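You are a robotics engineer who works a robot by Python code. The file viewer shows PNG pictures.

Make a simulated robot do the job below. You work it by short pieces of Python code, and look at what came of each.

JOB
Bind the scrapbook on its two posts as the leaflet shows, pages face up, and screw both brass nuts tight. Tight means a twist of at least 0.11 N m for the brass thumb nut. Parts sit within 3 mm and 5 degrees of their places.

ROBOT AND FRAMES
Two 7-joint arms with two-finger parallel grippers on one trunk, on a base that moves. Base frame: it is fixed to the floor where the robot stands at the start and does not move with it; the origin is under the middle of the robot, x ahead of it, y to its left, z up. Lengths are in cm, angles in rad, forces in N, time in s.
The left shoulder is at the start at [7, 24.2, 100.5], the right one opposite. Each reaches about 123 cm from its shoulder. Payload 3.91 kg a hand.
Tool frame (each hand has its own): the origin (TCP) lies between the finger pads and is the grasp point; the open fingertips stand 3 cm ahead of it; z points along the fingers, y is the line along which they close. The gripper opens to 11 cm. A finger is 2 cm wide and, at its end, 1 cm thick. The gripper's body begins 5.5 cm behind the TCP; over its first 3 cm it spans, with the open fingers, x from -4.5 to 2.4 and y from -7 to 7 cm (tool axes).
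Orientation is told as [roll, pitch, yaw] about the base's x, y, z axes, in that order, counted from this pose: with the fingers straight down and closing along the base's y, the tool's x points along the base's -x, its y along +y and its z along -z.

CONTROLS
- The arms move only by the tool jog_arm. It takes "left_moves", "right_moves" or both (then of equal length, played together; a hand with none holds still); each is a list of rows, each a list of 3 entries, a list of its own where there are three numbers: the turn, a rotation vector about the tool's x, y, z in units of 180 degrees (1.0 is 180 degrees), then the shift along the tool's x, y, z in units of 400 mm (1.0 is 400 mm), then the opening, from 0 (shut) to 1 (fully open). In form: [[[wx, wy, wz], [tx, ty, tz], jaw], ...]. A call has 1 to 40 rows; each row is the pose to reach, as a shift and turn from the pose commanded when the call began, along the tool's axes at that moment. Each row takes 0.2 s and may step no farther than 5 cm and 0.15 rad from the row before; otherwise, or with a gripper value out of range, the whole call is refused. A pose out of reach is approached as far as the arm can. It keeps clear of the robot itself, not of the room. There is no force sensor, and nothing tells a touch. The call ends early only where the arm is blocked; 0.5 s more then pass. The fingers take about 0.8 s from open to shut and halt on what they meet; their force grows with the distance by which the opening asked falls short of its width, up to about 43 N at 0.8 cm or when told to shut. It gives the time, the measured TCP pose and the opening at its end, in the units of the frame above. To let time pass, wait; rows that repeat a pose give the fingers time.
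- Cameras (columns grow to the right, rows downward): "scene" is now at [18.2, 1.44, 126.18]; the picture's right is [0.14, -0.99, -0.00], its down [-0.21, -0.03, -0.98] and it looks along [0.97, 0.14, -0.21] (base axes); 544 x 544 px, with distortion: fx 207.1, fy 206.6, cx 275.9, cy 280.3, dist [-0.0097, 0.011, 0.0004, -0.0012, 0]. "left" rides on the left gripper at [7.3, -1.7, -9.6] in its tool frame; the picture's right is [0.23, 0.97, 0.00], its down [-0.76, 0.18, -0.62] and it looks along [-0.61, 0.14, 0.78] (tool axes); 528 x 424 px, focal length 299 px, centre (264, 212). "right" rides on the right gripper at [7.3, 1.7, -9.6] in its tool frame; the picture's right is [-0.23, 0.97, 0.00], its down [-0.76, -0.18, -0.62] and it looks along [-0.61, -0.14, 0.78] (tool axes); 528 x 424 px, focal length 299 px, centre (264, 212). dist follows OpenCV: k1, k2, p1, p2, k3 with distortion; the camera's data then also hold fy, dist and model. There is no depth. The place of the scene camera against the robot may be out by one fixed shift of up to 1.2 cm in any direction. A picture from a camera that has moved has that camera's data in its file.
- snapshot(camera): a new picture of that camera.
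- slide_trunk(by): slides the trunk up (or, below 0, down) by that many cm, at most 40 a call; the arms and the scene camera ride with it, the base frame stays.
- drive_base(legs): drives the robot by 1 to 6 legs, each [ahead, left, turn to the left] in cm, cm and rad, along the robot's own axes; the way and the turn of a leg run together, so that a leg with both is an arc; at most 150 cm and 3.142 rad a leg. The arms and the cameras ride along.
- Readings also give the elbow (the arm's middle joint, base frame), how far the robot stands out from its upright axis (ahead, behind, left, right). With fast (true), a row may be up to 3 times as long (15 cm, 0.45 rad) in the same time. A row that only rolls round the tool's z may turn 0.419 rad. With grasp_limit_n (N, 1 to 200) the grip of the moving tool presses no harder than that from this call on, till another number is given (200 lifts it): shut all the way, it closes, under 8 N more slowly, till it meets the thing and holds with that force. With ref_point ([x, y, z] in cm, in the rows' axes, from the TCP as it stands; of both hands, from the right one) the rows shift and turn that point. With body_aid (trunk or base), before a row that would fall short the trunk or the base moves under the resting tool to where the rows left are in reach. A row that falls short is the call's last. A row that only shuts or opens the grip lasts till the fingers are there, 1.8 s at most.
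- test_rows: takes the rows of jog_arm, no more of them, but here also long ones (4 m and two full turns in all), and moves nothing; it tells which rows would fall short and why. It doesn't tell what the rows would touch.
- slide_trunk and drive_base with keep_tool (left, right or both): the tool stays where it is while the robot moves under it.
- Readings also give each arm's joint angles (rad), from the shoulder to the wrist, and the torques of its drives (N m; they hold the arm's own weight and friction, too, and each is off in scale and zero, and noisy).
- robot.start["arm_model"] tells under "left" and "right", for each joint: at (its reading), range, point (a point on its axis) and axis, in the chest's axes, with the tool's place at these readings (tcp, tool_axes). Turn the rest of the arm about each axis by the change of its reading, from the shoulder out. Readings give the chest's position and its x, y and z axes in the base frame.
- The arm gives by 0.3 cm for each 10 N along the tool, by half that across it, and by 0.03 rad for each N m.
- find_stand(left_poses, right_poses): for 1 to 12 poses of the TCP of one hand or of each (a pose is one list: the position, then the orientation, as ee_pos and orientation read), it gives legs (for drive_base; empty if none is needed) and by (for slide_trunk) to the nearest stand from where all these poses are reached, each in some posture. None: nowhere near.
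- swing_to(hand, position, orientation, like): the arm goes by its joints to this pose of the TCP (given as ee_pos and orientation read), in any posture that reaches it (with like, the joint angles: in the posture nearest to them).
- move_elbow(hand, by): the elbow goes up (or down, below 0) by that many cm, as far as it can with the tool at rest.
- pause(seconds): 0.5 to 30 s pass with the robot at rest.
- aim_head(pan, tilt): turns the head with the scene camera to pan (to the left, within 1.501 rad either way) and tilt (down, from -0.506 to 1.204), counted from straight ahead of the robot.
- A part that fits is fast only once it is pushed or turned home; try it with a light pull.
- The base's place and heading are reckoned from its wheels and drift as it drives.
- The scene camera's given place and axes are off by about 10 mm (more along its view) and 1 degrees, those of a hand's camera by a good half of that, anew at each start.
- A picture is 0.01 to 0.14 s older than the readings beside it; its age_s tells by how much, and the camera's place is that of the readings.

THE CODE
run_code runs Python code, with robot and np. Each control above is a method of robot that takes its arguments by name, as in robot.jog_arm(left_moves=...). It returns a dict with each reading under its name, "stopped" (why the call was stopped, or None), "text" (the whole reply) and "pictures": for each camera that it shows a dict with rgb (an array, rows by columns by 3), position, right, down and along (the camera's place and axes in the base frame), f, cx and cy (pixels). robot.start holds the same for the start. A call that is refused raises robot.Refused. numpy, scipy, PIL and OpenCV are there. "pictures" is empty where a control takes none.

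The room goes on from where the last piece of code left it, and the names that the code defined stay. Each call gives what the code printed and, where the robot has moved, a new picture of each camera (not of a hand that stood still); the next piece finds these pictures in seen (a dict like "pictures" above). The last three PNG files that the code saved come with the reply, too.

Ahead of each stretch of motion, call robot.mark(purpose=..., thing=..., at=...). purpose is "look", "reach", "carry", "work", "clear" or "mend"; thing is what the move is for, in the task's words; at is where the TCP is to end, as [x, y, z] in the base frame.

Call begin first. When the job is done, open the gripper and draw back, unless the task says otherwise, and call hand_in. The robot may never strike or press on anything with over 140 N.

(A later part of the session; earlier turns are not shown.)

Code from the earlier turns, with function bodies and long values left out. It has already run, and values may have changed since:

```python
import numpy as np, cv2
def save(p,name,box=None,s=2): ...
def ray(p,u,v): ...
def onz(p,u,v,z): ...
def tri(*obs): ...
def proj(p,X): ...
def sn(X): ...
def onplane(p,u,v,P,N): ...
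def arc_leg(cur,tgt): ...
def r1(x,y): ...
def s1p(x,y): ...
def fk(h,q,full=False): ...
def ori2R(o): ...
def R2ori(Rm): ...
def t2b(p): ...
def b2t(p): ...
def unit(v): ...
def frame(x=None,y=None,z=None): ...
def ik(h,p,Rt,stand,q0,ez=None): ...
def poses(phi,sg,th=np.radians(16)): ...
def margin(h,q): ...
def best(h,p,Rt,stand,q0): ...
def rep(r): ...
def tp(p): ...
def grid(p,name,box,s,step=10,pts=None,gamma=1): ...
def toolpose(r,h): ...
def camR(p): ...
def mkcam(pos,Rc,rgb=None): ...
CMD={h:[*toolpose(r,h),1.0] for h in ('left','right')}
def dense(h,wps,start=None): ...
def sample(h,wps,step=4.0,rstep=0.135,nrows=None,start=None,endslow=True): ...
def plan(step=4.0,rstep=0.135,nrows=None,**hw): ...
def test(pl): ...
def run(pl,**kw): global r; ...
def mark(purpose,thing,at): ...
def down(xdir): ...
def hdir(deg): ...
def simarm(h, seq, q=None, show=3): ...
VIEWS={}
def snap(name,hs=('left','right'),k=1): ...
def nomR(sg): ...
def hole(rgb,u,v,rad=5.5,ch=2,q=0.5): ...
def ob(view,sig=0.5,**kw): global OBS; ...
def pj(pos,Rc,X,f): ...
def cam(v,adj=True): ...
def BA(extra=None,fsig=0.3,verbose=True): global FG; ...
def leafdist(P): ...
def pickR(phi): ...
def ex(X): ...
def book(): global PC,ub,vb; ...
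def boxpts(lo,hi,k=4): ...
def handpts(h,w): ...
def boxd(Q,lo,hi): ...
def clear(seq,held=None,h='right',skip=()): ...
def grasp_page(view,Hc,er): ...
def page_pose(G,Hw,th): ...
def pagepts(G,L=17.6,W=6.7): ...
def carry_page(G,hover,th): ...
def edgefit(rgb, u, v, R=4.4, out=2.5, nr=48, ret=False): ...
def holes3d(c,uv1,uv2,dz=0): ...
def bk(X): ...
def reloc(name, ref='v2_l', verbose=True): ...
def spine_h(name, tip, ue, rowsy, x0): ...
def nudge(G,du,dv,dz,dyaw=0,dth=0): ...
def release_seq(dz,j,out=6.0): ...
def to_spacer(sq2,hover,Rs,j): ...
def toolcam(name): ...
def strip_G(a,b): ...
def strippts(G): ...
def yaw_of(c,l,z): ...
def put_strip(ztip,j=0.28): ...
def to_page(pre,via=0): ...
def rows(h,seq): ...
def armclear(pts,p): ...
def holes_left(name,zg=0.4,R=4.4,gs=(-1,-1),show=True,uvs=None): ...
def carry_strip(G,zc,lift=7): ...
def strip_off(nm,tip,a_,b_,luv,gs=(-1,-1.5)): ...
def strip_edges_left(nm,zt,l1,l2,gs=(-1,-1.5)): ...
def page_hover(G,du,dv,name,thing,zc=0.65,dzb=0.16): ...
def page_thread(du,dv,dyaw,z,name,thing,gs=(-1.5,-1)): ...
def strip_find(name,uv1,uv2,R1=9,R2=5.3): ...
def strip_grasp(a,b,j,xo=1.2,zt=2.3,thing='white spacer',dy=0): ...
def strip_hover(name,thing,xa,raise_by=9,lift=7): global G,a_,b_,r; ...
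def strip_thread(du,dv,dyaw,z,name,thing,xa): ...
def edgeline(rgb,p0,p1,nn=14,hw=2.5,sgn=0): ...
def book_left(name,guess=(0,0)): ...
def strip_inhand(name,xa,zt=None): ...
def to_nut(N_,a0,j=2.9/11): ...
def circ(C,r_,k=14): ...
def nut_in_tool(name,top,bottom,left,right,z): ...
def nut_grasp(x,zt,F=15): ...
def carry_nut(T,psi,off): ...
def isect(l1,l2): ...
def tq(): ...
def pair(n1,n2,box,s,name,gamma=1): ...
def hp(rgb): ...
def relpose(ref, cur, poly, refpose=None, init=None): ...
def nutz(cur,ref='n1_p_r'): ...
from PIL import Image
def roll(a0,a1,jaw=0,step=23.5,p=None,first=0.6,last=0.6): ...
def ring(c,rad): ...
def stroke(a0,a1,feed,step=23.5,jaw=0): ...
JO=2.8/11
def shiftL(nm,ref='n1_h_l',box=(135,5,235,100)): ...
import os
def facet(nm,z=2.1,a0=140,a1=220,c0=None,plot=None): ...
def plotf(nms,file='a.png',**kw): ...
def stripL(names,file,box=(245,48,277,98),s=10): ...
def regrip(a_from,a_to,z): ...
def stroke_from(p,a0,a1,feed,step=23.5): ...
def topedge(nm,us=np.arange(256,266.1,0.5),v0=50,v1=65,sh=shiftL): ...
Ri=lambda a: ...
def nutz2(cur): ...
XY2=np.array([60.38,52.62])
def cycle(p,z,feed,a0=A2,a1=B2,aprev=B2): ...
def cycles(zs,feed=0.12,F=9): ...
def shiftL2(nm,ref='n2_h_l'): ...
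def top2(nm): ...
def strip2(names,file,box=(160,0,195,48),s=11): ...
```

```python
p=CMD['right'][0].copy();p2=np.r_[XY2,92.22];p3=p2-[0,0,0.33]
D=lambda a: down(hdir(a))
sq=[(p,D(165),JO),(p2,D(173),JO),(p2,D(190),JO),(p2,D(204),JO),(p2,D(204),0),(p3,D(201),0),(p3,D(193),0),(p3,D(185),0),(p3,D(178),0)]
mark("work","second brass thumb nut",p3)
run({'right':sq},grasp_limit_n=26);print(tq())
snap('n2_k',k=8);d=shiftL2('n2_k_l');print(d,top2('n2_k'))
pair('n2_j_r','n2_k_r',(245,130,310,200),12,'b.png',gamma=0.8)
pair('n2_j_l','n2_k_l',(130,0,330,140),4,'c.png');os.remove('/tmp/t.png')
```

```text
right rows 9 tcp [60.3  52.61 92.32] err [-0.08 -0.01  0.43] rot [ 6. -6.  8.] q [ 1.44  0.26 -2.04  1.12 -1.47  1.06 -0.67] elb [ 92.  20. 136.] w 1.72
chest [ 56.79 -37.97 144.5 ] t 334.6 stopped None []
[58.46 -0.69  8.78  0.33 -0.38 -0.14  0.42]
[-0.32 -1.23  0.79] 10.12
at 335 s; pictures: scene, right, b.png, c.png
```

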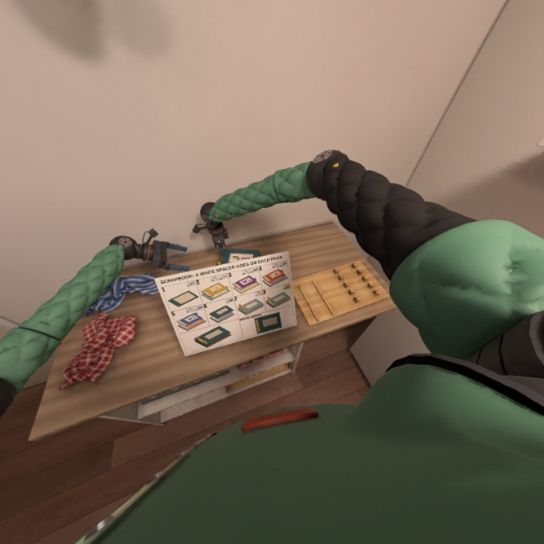

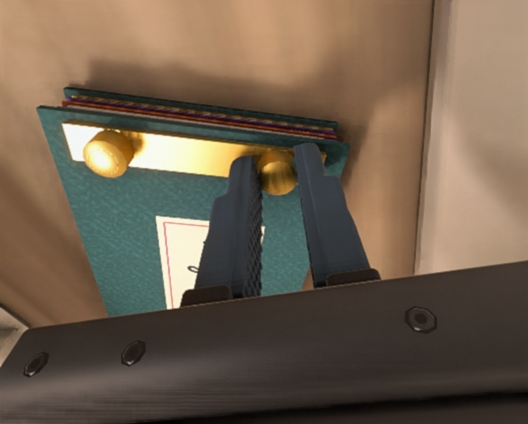

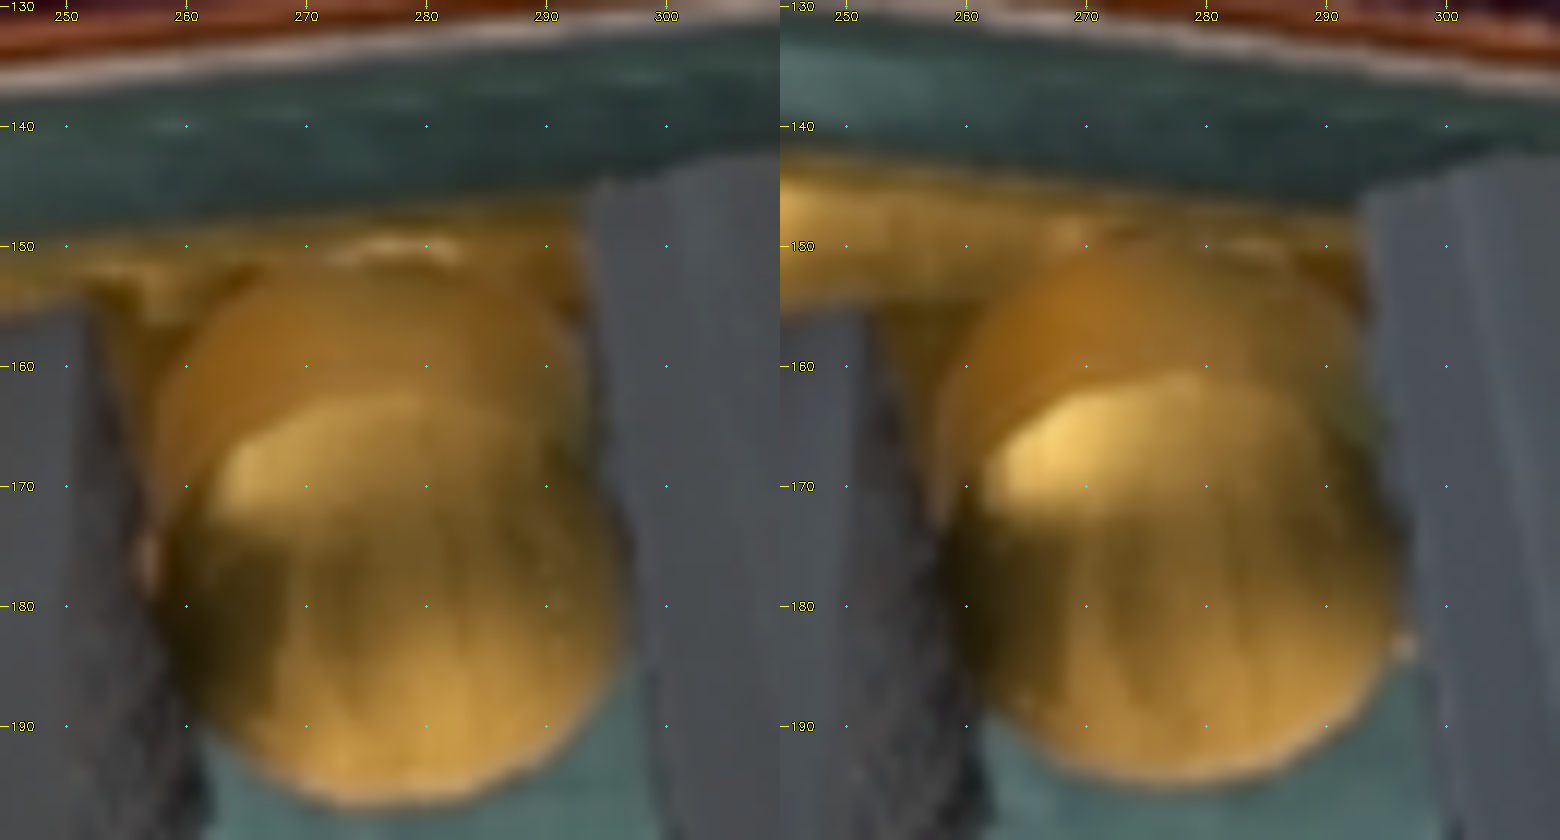

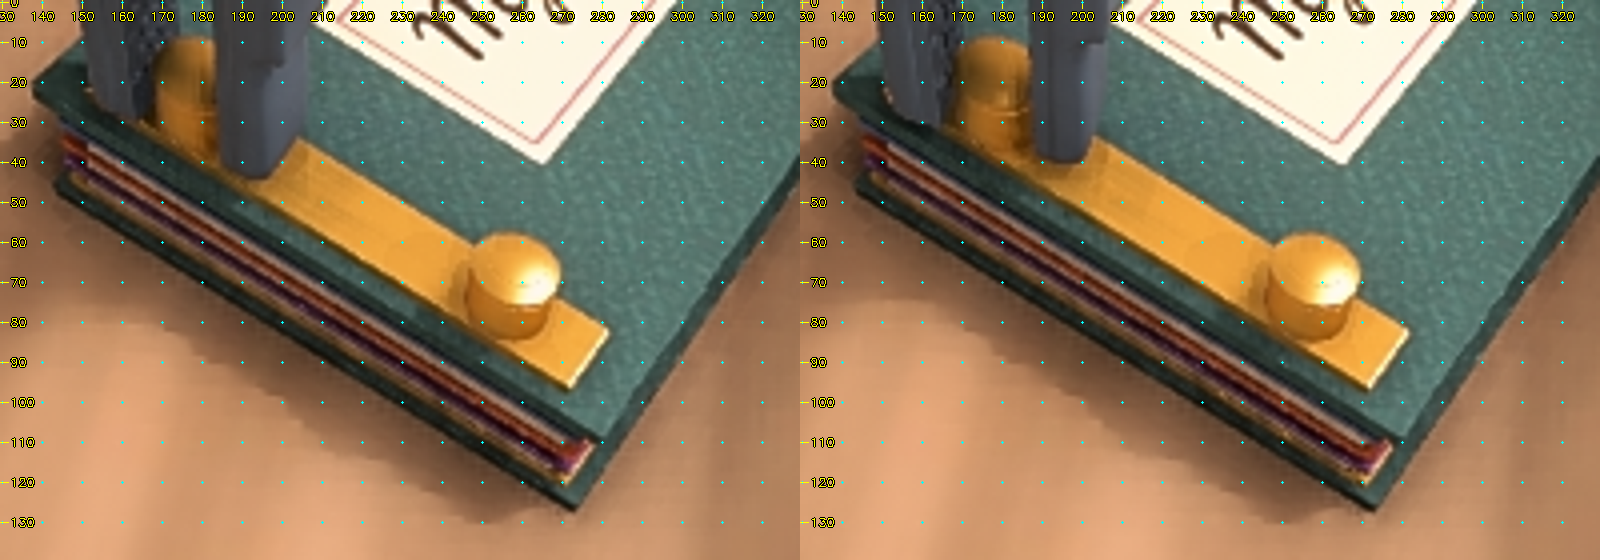

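```python
p=CMD['right'][0].copy()
mark("work","second brass thumb nut",p)
run({'right':[(p,D(171),0),(p,D(165),0)]});print(tq())
snap('n2_l',k=8);print(shiftL2('n2_l_l'),top2('n2_l'))
ims=[]
for nm in ['n2_j','n2_k','n2_l']:
    grid(VIEWS[nm+'_r'],'/tmp/t.png',(254,144,300,200),11,step=5,gamma=0.7);ims.append(np.array(Image.open('/tmp/t.png')))
Image.fromarray(np.hstack(ims)).save('b.png')
pair('n2_k_l','n2_l_l',(130,0,330,140),4,'c.png');os.remove('/tmp/t.png')
```

```text
right rows 2 tcp [60.34 52.63 92.28] err [-0.04  0.01  0.39] rot [ 1. -3.  4.] q [ 1.44  0.26 -2.04  1.12 -1.47  1.06 -0.45] elb [ 92.  20. 136.] w 1.69
chest [ 56.79 -37.92 144.5 ] t 335.4 stopped None []
[58.68 -0.68 10.07 -0.27 -0.45 -0.01  0.27]
[-0.35 -1.08  0.8 ] 10.18
at 335 s; pictures: scene, right, b.png, c.png
```

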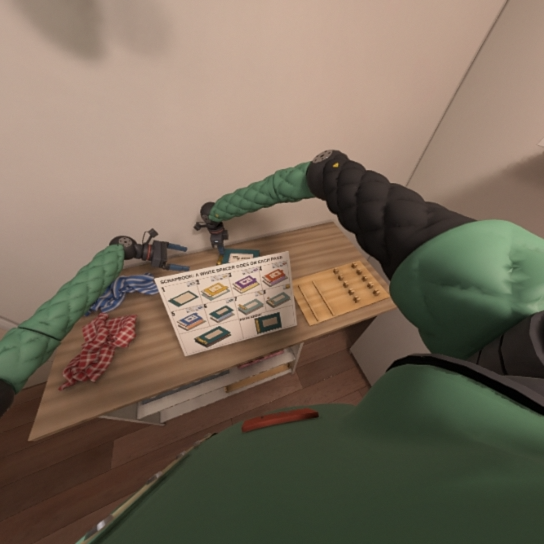

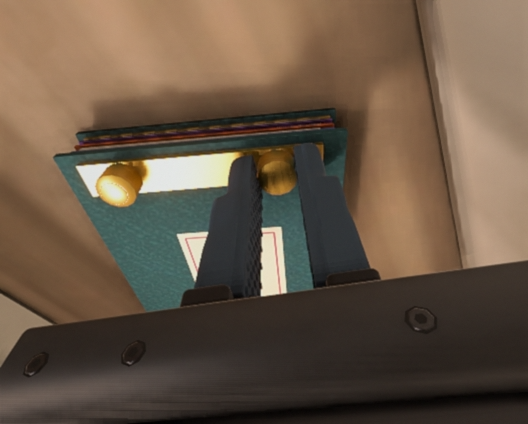

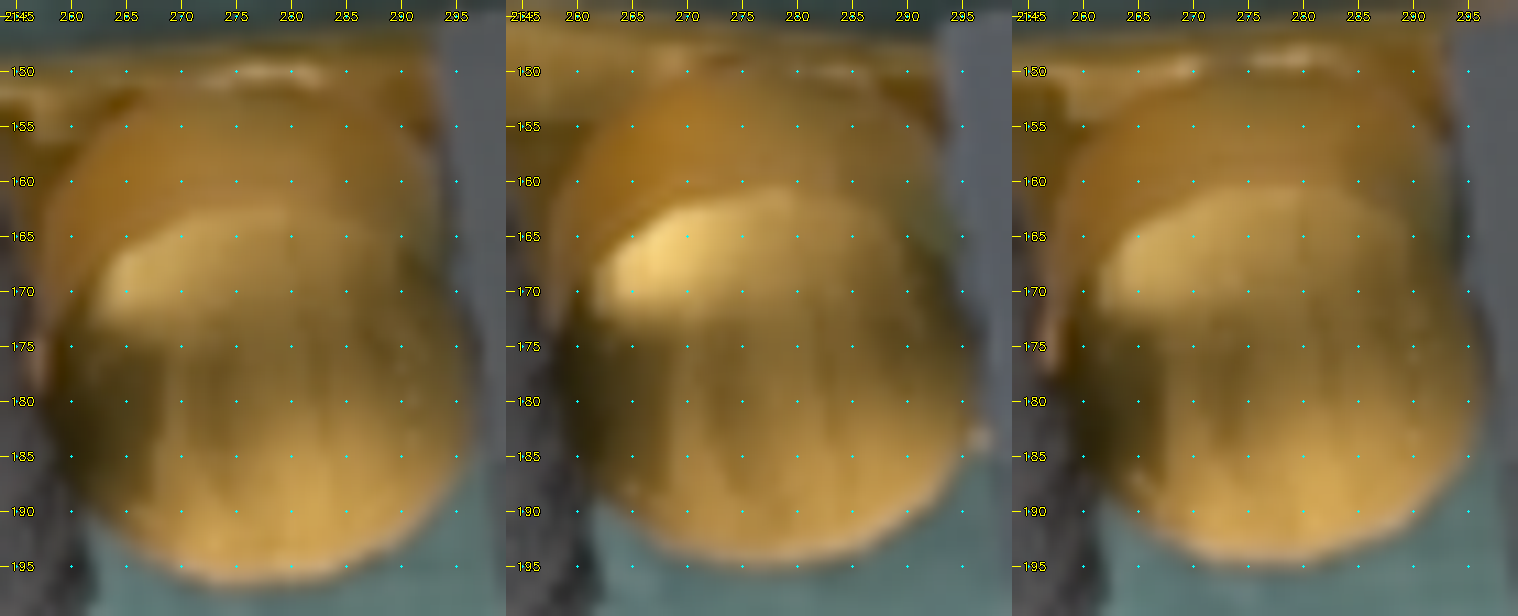

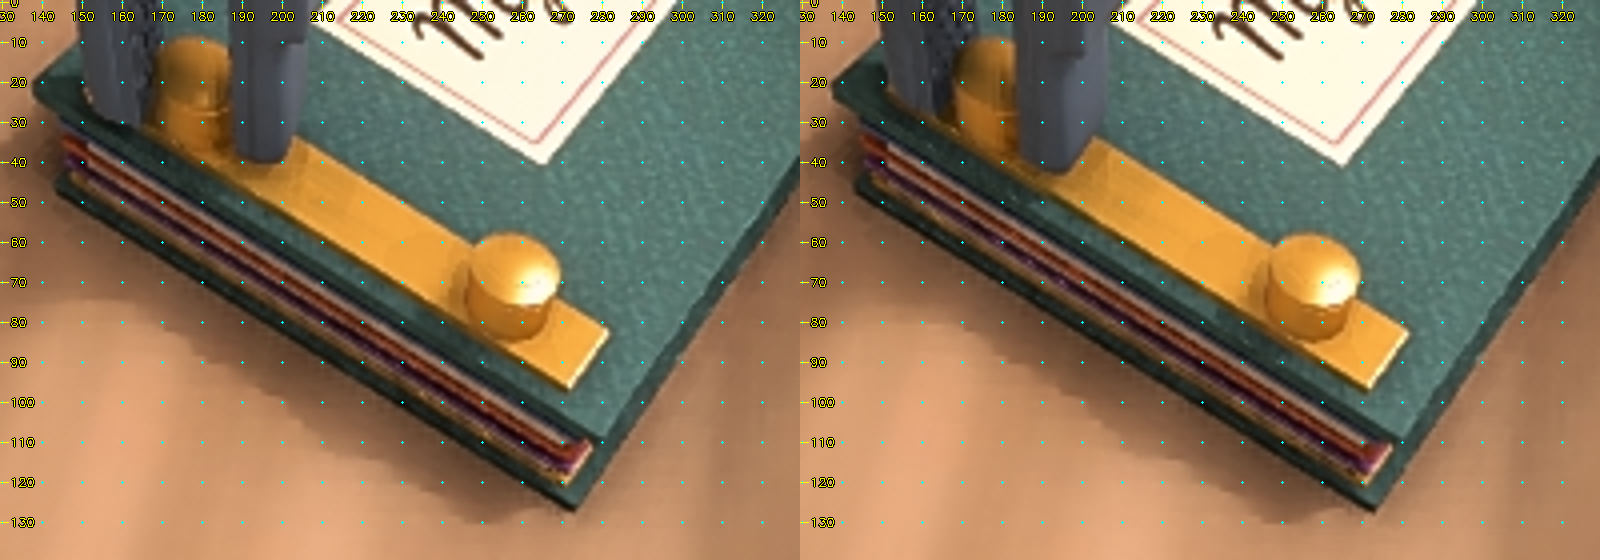

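```python
p=CMD['right'][0].copy();XY1=np.array([57.76,45.66]);q2=np.r_[XY1,92.22];q3=q2-[0,0,0.33]
J3=3.0/11
run_start=(p,D(165),J3)
wps=[(np.r_[XY2,93.7],D(168),J3),(np.r_[(XY1+XY2)/2,94.5],D(185),J3),(np.r_[XY1,93.8],D(201),J3),(q2,D(204),J3)]
sq=sample('right',wps,step=1.5,rstep=0.13,start=list(run_start));sq=[run_start]+sq
for s_ in sq: print(s_[0].round(2))
clear(sq)
mark("reach","first brass thumb nut",q2)
run({'right':sq})
snap('n1_v',k=6)
grid(VIEWS['n1_v_r'],'a.png',(225,120,330,215),9,gamma=0.8,pts=proj(toolcam('n1_v_r'),np.array([0,0,2.15])))
```

```text
[60.38 52.62 91.89]
[60.38 52.62 92.64]
[60.36 52.57 93.85]
[59.96 51.51 94.29]
[59.48 50.24 94.46]
[59.   48.96 94.5 ]
[58.52 47.68 94.43]
[58.04 46.41 94.24]
[57.76 45.66 93.66]
[57.76 45.66 92.7 ]
[57.76 45.66 92.22]
{'table-fing': (2.8, 0), 'wall-body': (1.6, 1), 'wall-cam': (1.8, 0), 'wall-fing': (4.5, 0), 'wall-wrist': (2.7, 0)}
right rows 11 tcp [57.9  45.59 92.39] err [ 0.14 -0.07  0.17] rot [ 4. -2.  3.] q [ 1.47  0.3  -2.07  1.33 -1.55  1.03 -0.93] elb [ 94.  20. 138.] w 2.97
chest [ 56.74 -38.03 144.74] t 338.1 stopped None []
at 338 s; pictures: scene, right, a.png
```

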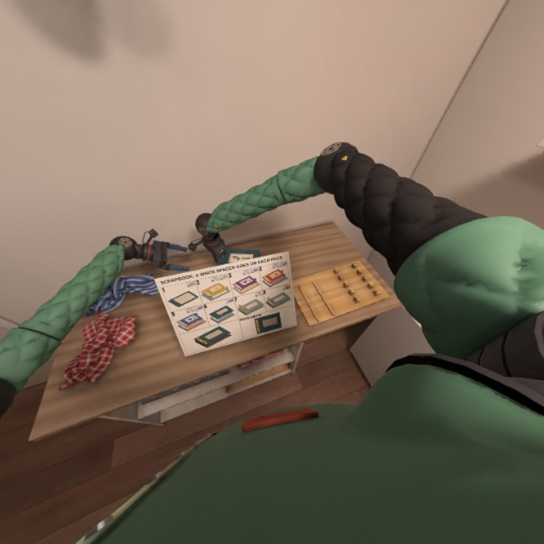

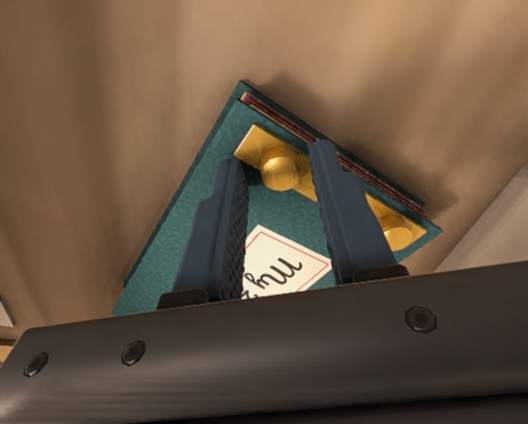

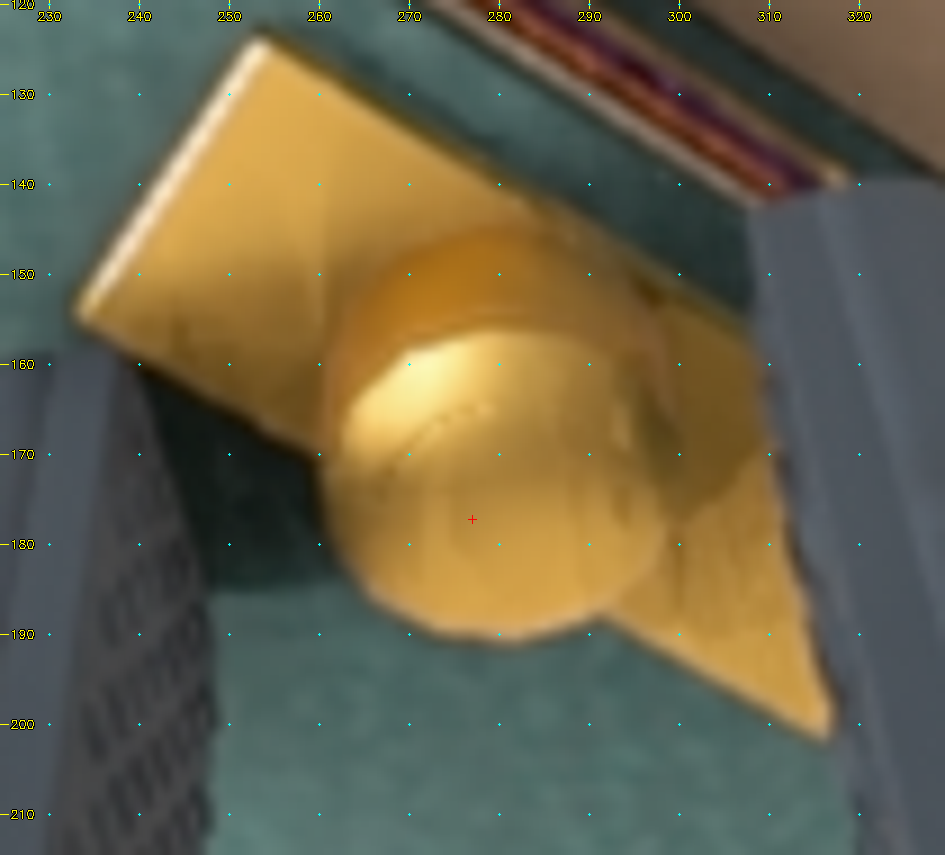

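```python
x=nut_in_tool('n1_v_r',(280,156.3),(280,191),(260.5,172),(298.8,176),2.24);print(x)
p,Rq,_=CMD['right'];q2=p+0.85*(Rq@np.array([x[0],x[1],0]))-[0,0,0.05];q3=q2-[0,0,0.33];print(q2)
sq=[(q2,D(204),J3),(q2,D(204),0),(q3,D(201),0),(q3,D(193),0),(q3,D(185),0),(q3,D(178),0)]
mark("work","first brass thumb nut",q3)
run({'right':sq},grasp_limit_n=26);print(tq())
snap('n1_w',k=8);print(shiftL('n1_w_l'),topedge('n1_w'))
pair('n1_v_r','n1_w_r',(250,140,305,200),14,'b.png',gamma=0.7)
pair('n1_v_l','n1_w_l',(130,0,330,140),4,'c.png');os.remove('/tmp/t.png')
```

```text
[0.06 0.14 0.88]
[57.66 45.74 92.17]
right rows 6 tcp [57.78 45.71 92.17] err [ 0.12 -0.04  0.33] rot [-3.  1.  4.] q [ 1.47  0.29 -2.08  1.32 -1.54  1.02 -0.49] elb [ 93.  20. 138.] w 1.74
chest [ 56.8  -38.11 144.9 ] t 340.4 stopped None []
[55.49  0.76  9.24 -1.05 -0.49 -0.18  0.4 ]
[-0.36 -1.03  2.08] 59.31524043385933
at 340 s; pictures: scene, right, b.png, c.png
```

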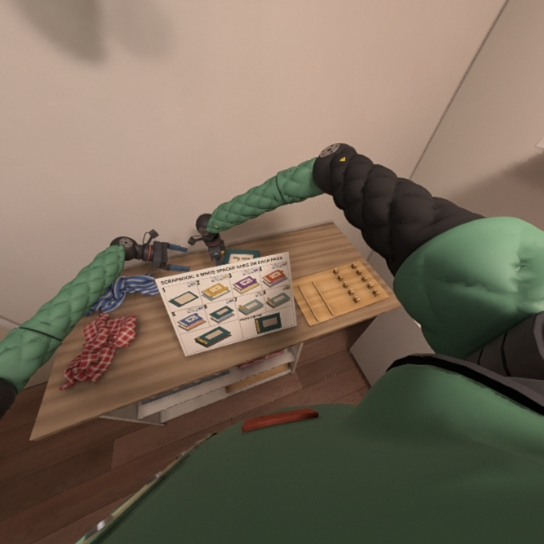

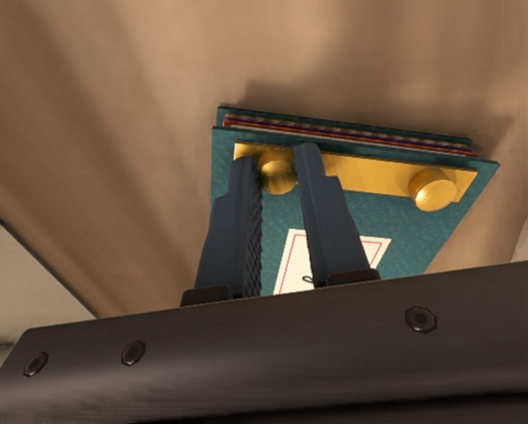

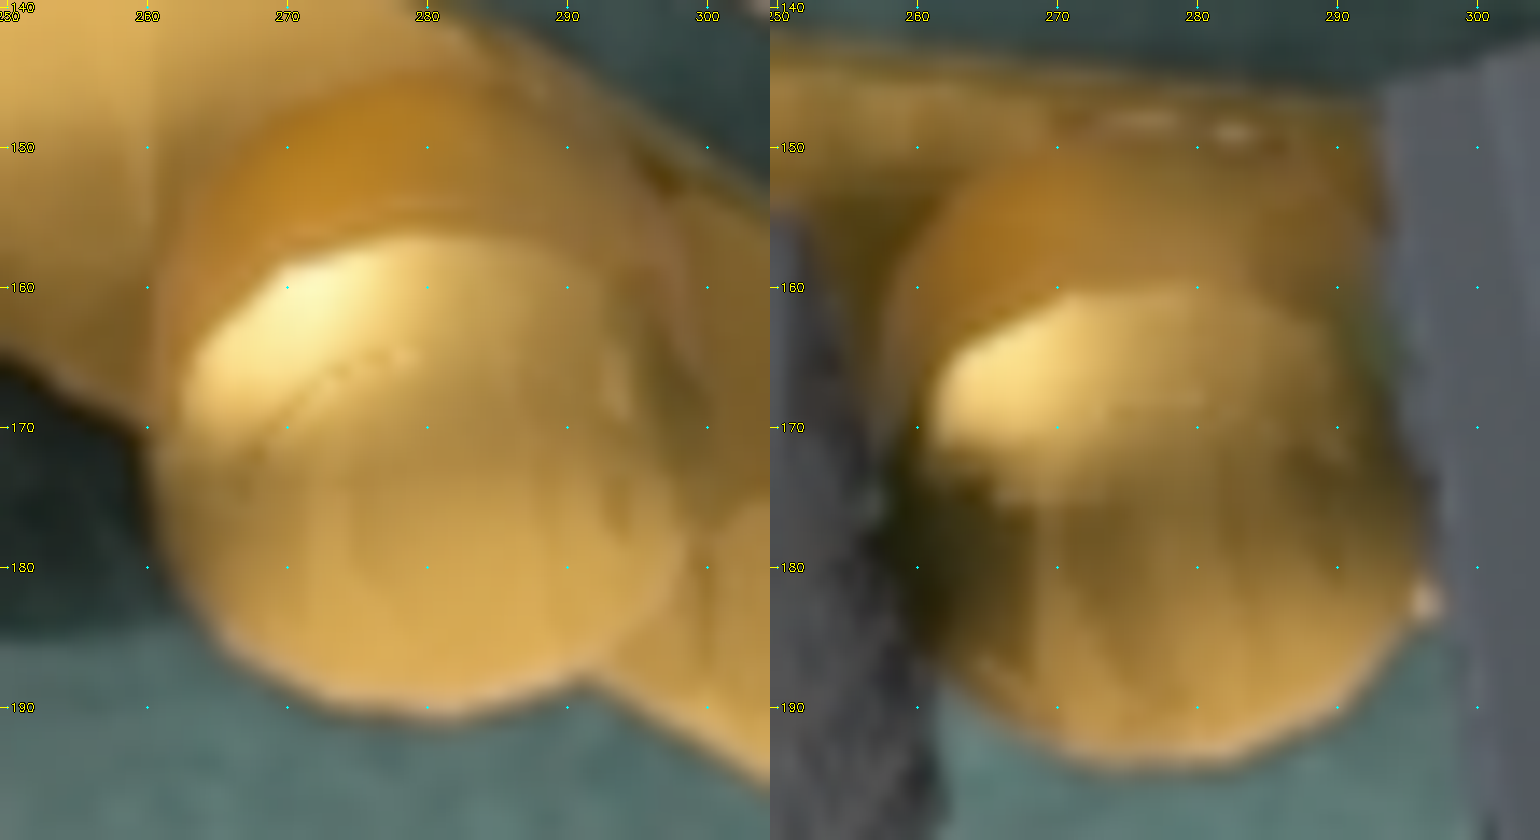

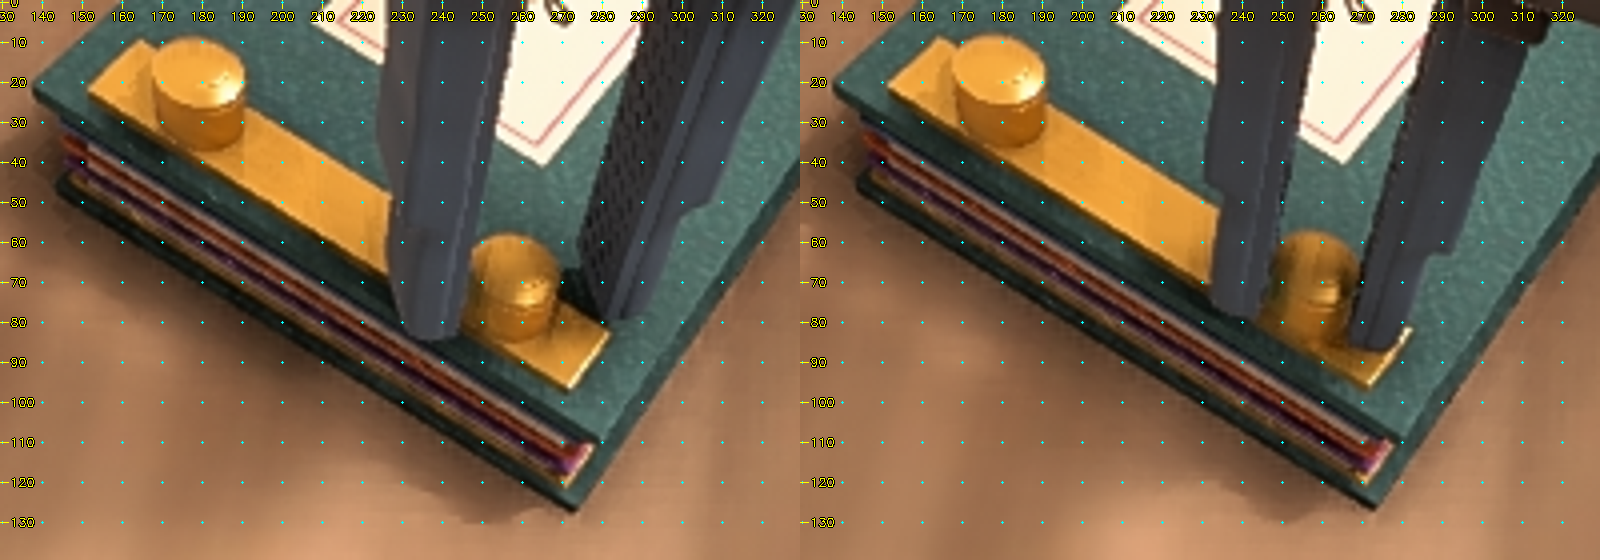

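```python
p=CMD['right'][0].copy()
mark("work","first brass thumb nut",p)
run({'right':[(p,D(171),0),(p,D(165),0)]});print(tq())
snap('n1_x',k=8);print(shiftL('n1_x_l'),topedge('n1_x'))
pair('n1_w_r','n1_x_r',(250,140,305,200),14,'b.png',gamma=0.7)
pair('n1_w_l','n1_x_l',(130,0,330,140),4,'c.png');os.remove('/tmp/t.png')
```

```text
right rows 2 tcp [57.71 45.83 92.22] err [0.04 0.08 0.38] rot [-1. -3.  2.] q [ 1.47  0.29 -2.08  1.32 -1.54  1.02 -0.26] elb [ 93.  20. 138.] w 1.68
chest [ 56.81 -38.06 144.9 ] t 341.1 stopped None []
[55.78 -0.58 11.15  1.78 -0.38 -0.51  0.39]
[-0.46 -0.68  2.05] 59.456374454685566
at 341 s; pictures: scene, right, b.png, c.png
```

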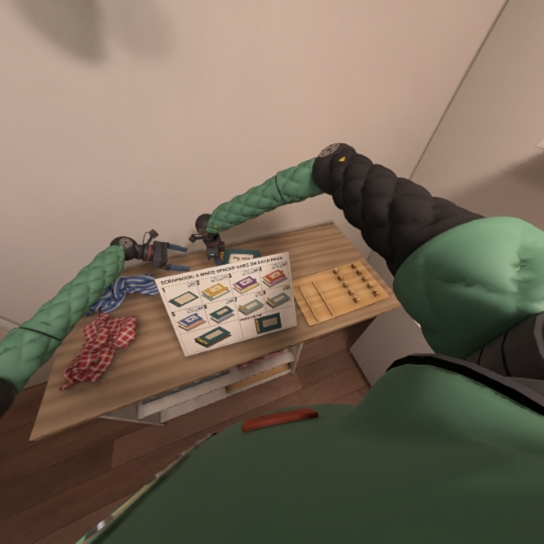

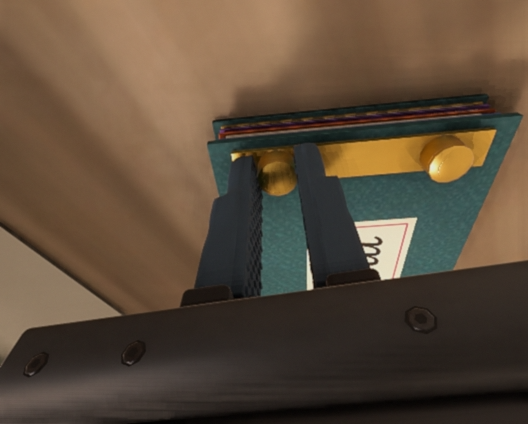

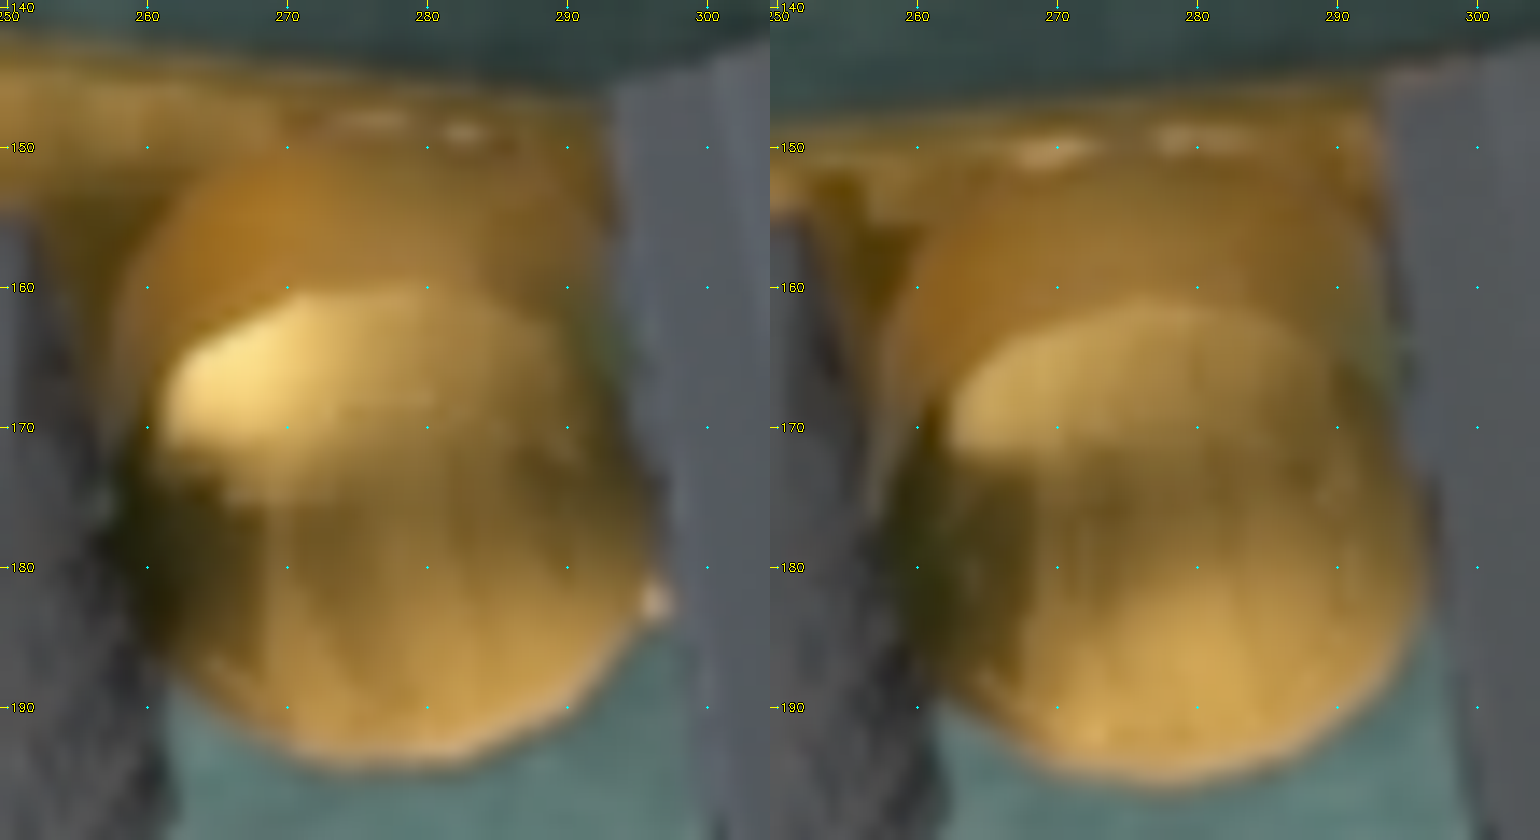

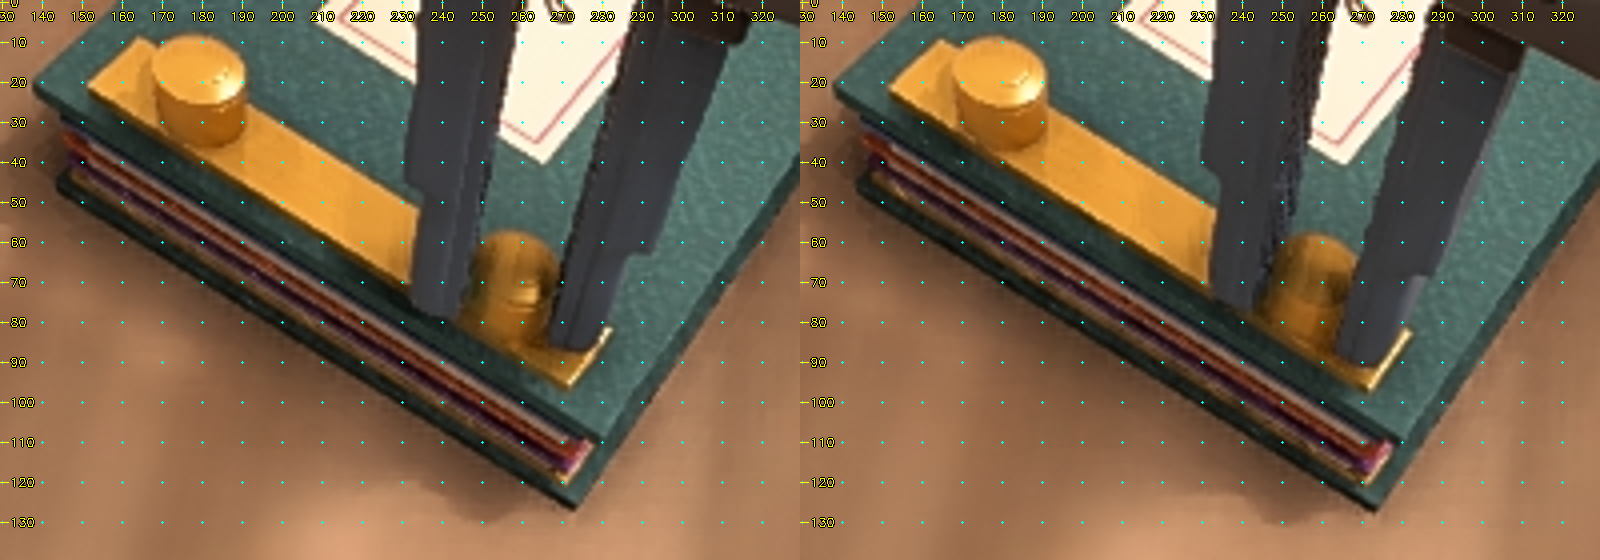

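```python
p=CMD['right'][0].copy();st=(p,D(165),3.2/11);pe=np.array([62.5,44,107.])
sr=sample('right',[(p+[0,0,3.5],D(165),0.45),(pe,D(165),1.0)],step=3.0,start=list(st));sr=[st]+sr
pL,RL,jL=CMD['left'];pLe=pL+np.array([-4,-0.5,6.])
sl=[(pL.copy(),RL,jL)]+sample('left',[(pLe,RL,jL)],nrows=len(sr)-1)
clear(sr);simarm('right',sr);simarm('left',sl);print(len(sr),len(sl))
mark("clear","scrapbook",pe)
run({'right':sr,'left':sl},grasp_limit_n=200)
snap('fin',k=4)
a=np.hstack([VIEWS['fin_l']['rgb'],VIEWS['fin_r']['rgb']]);Image.fromarray(a).resize((a.shape[1]*3//2,a.shape[0]*3//2),Image.LANCZOS).save('a.png')
sc=robot.snapshot(camera='scene')['pictures']['scene']['rgb'];Image.fromarray(sc).crop((20,180,430,460)).resize((1435,980),Image.LANCZOS).save('b.png')
```

```text
{'table-fing': (2.7, 0)}
0 [57.7 45.7 91.8] res 0.0 [ 1.45  0.28 -2.08  1.32 -1.54  1.02 -0.26] elb [ 93.  21. 137.] wr [ 58.  46. 111.] [16.7, 99.0]
3 [58.3 45.5 99.3] res 0.0 [ 1.54  0.33 -2.06  1.42 -1.51  1.08 -0.24] elb [ 95.  21. 142.] wr [ 58.  46. 118.] [20.8, 99.0]
6 [ 61.9  44.2 106.2] res 0.0 [ 1.63  0.42 -2.05  1.54 -1.48  1.13 -0.23] elb [100.  20. 146.] wr [ 62.  44. 125.] [24.3, 99.0]
7 [ 62.5  44.  107. ] res 0.0 [ 1.64  0.44 -2.05  1.56 -1.48  1.13 -0.23] elb [101.  19. 147.] wr [ 62.  44. 126.] [24.3, 99.0]
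0 [43.6 45.8 97.6] res 0.0 [ 0.71  0.6  -0.87  1.38  1.81 -1.12  1.88] elb [  4.   2. 111.] wr [ 28.  46. 108.] [22.2, 99.0]
3 [ 41.8  45.6 100.4] res 0.0 [ 0.72  0.63 -0.85  1.42  1.83 -1.14  1.9 ] elb [  3.   1. 112.] wr [ 26.  46. 111.] [23.3, 99.0]
6 [ 39.8  45.3 103.3] res 0.0 [ 0.73  0.67 -0.84  1.46  1.85 -1.16  1.93] elb [  1.   1. 113.] wr [ 24.  45. 114.] [24.6, 99.0]
7 [ 39.6  45.3 103.6] res 0.0 [ 0.74  0.67 -0.84  1.46  1.85 -1.16  1.93] elb [  1.   1. 113.] wr [ 24.  45. 114.] [24.8, 99.0]
8 8
right rows 8 tcp [ 62.4   43.93 107.2 ] err [-0.1  -0.07  0.2 ] rot [ 4. -5.  2.] q [ 1.67  0.44 -2.05  1.56 -1.48  1.13 -0.22] elb [101.  18. 148.] w 10.99
left rows 8 tcp [ 39.54  45.07 103.86] err [-0.03 -0.23  0.21] rot [ 1. -1. -3.] q [ 0.76  0.67 -0.84  1.46  1.86 -1.17  1.92] elb [  1.  -1. 114.] w 10.97
chest [ 56.8  -38.15 144.21] t 344.0 stopped None []
at 344 s; pictures: scene, right, left, a.png, b.png
```

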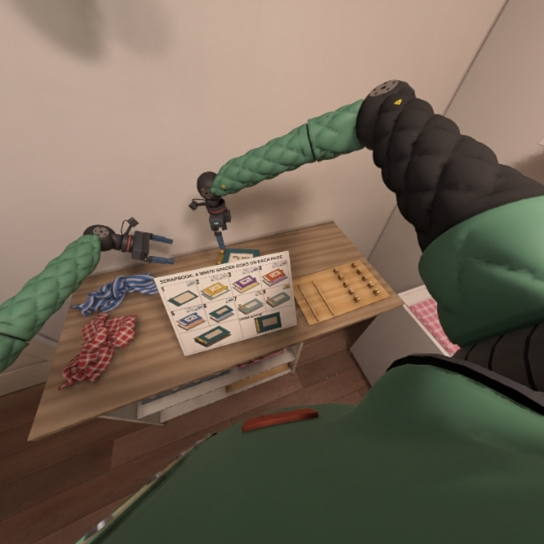

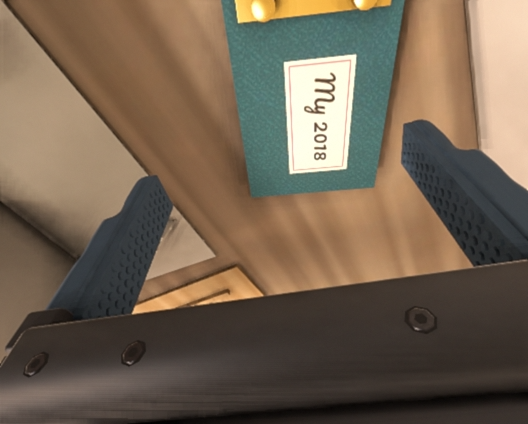

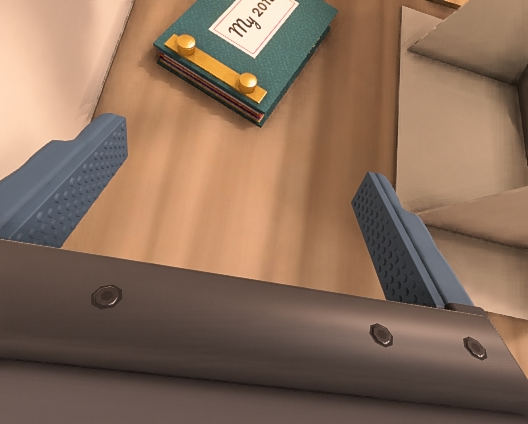

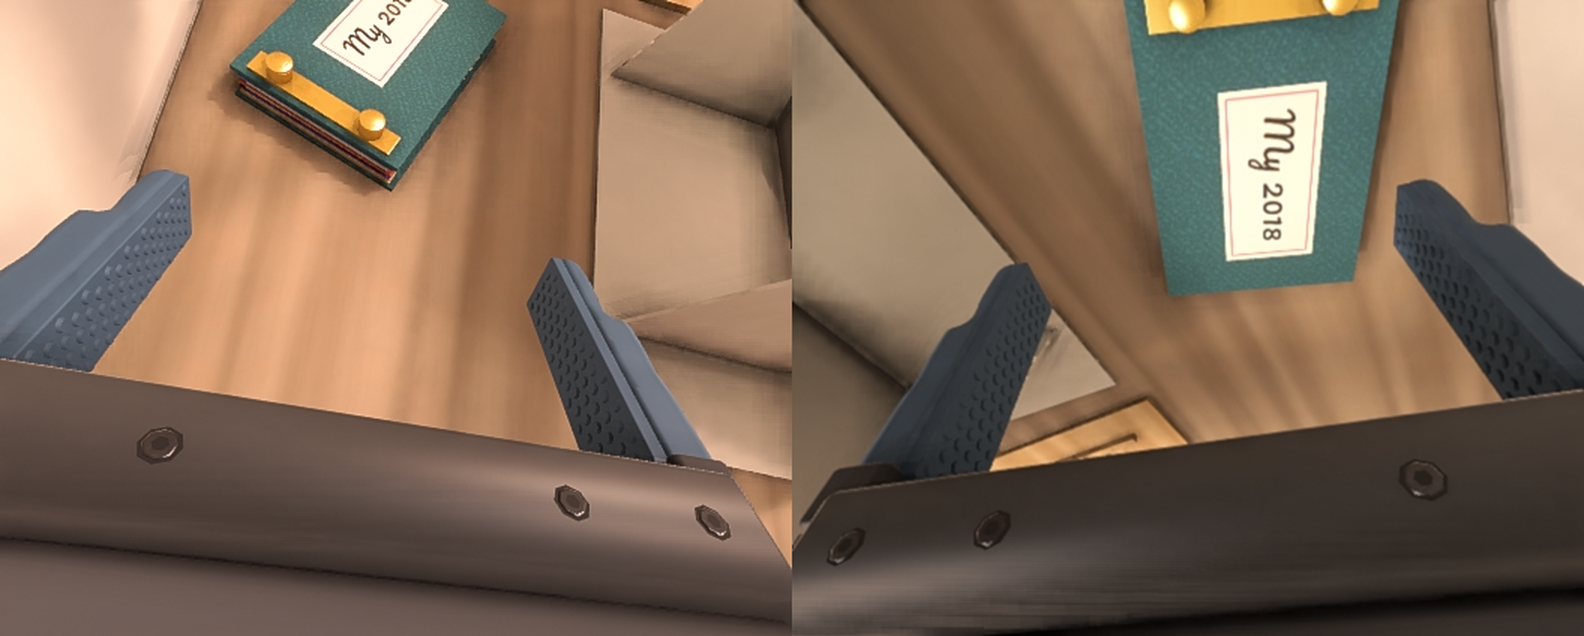

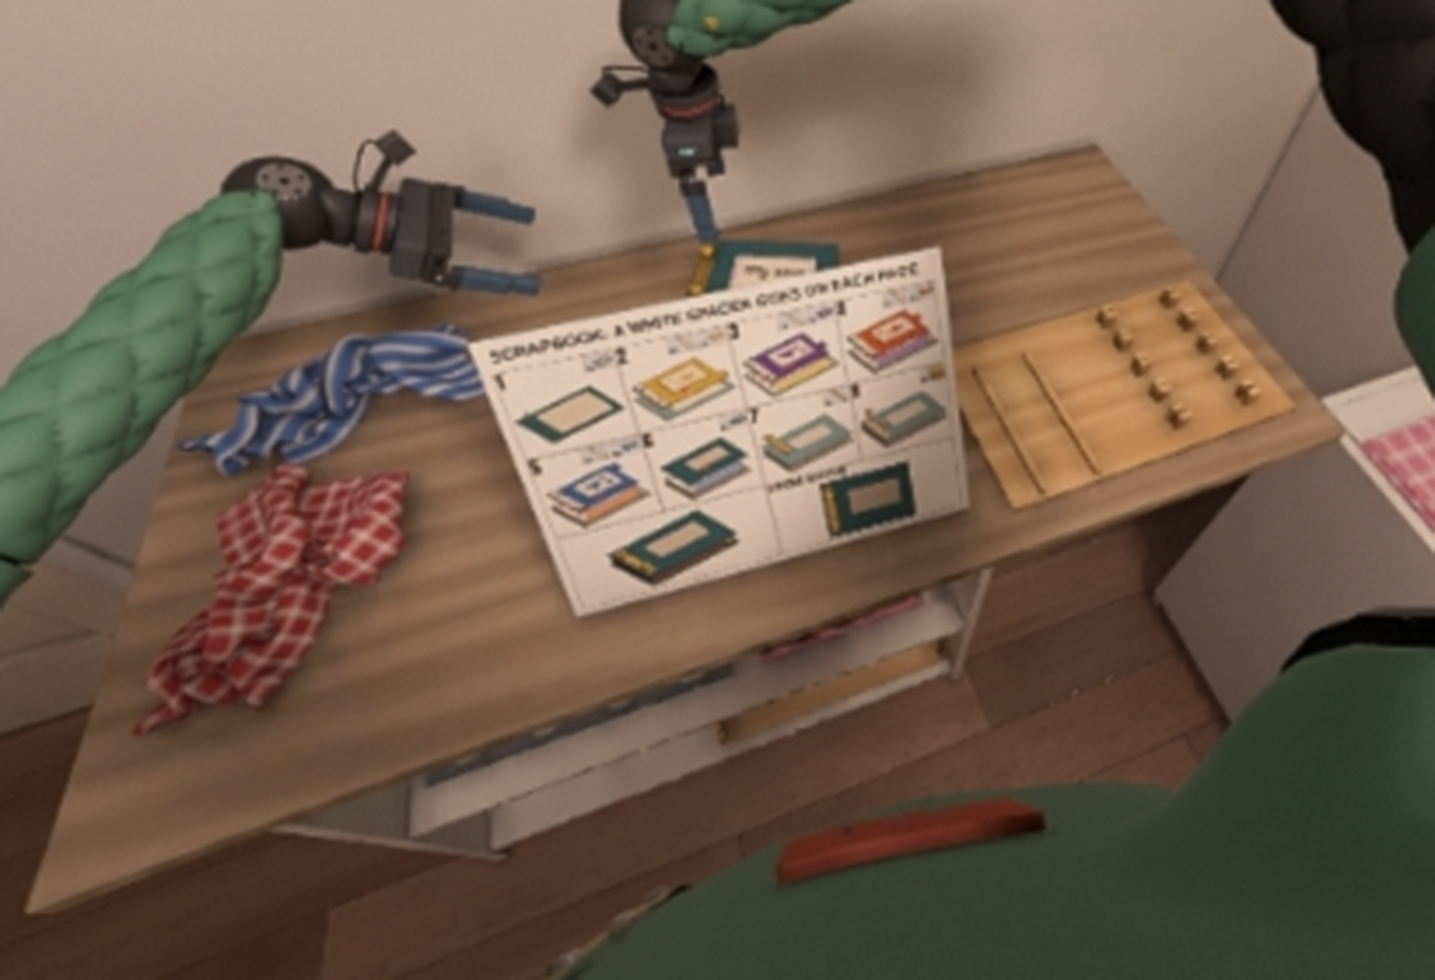

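```python
cF=cam('fin_l');cG=cam('fin_r')
grid(VIEWS['fin_l'],'a.png',(140,0,350,140),7,gamma=0.7)
ub_=np.array([0.935,-0.354,0]);vb_=np.array([0.354,0.935,0])
print('nuts',onz(cF,247.5,80.5,90.15),onz(cF,186.5,41.5,90.15))
print('cover far-end corners',onz(cG,249.5,196.5,88.85),onz(cG,374.5,187,88.85))
```

```text
nuts [57.53 45.81 90.15] [60.38 52.56 90.15]
cover far-end corners [72.85 36.   88.85] [78.25 48.89 88.85]
at 344 s; pictures: a.png
```

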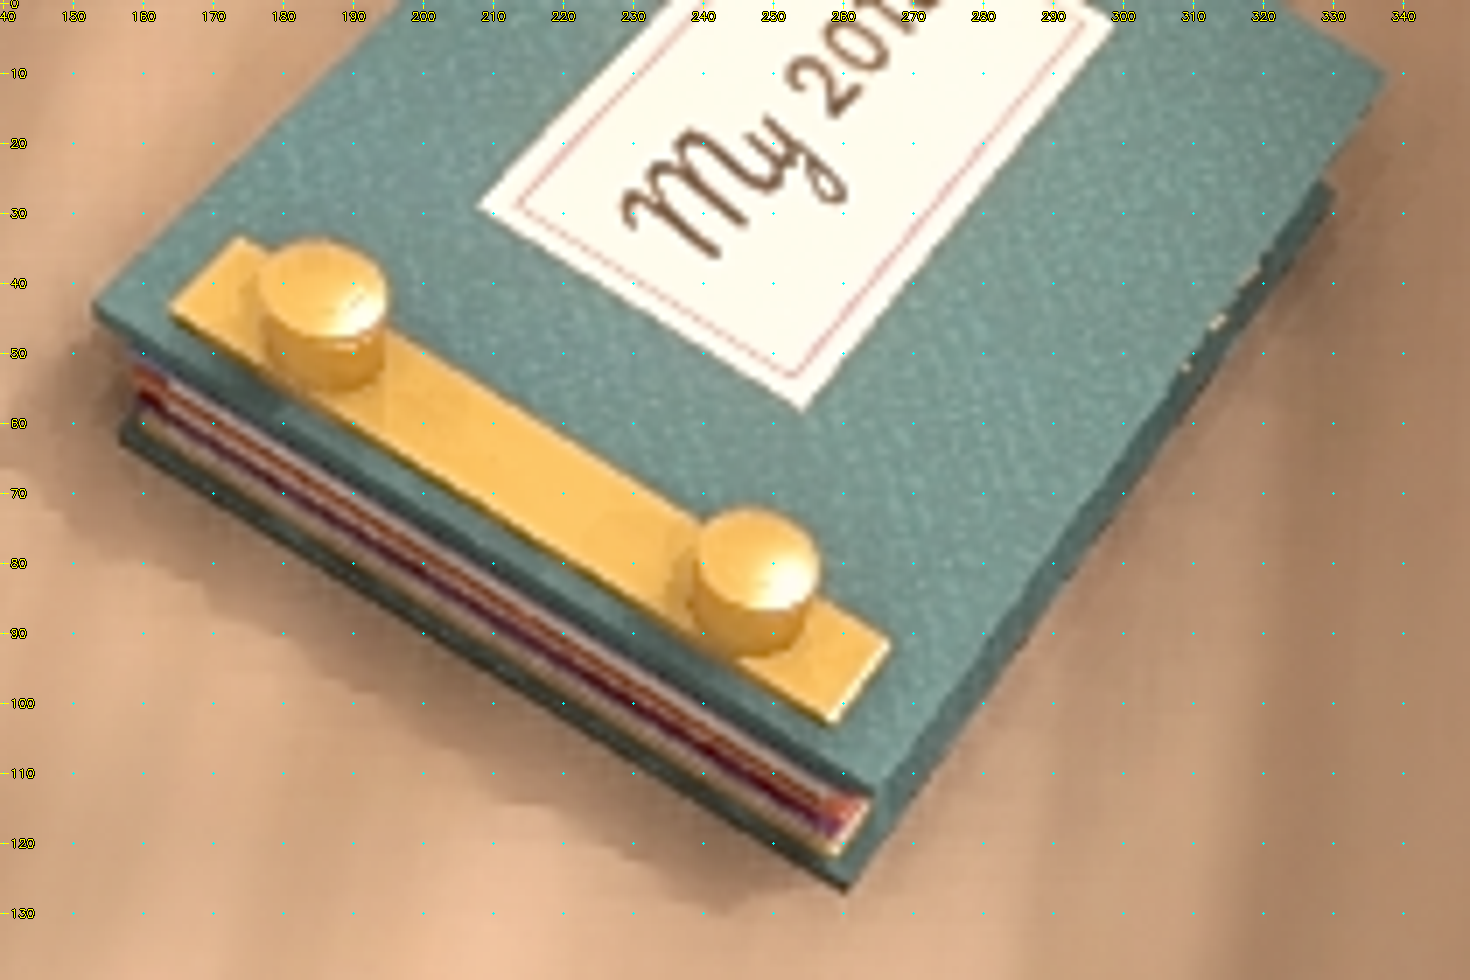

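```python
for nm,a,b in (('spine near',(264.3,112),(260.6,125.2)),('spine far',(152.6,42.8),(156.6,60.8)),('free near',(337.5,9.8),(330.3,26.3))):
    F_=onz(cF,*a,88.85)
    best=min(((np.linalg.norm(onz(cF,*b,z)[:2]-F_[:2]),z) for z in np.arange(85.8,87.2,0.05)))
    print(nm,F_.round(2),onz(cF,*b,86.4).round(2),'offset',(onz(cF,*b,86.4)-F_)[:2].round(2),'best',np.round(best,2))
```

```text
spine near [55.28 43.48 88.85] [55.32 43.4  86.4 ] offset [ 0.03 -0.07] best [ 0.07 86.45]
spine far [60.36 56.09 88.85] [60.4  56.02 86.4 ] offset [ 0.04 -0.07] best [ 0.08 86.4 ]
free near [73.05 36.28 88.85] [73.14 36.2  86.4 ] offset [ 0.09 -0.08] best [ 0.06 86.5 ]
at 344 s; pictures: none, as the robot has not moved
```

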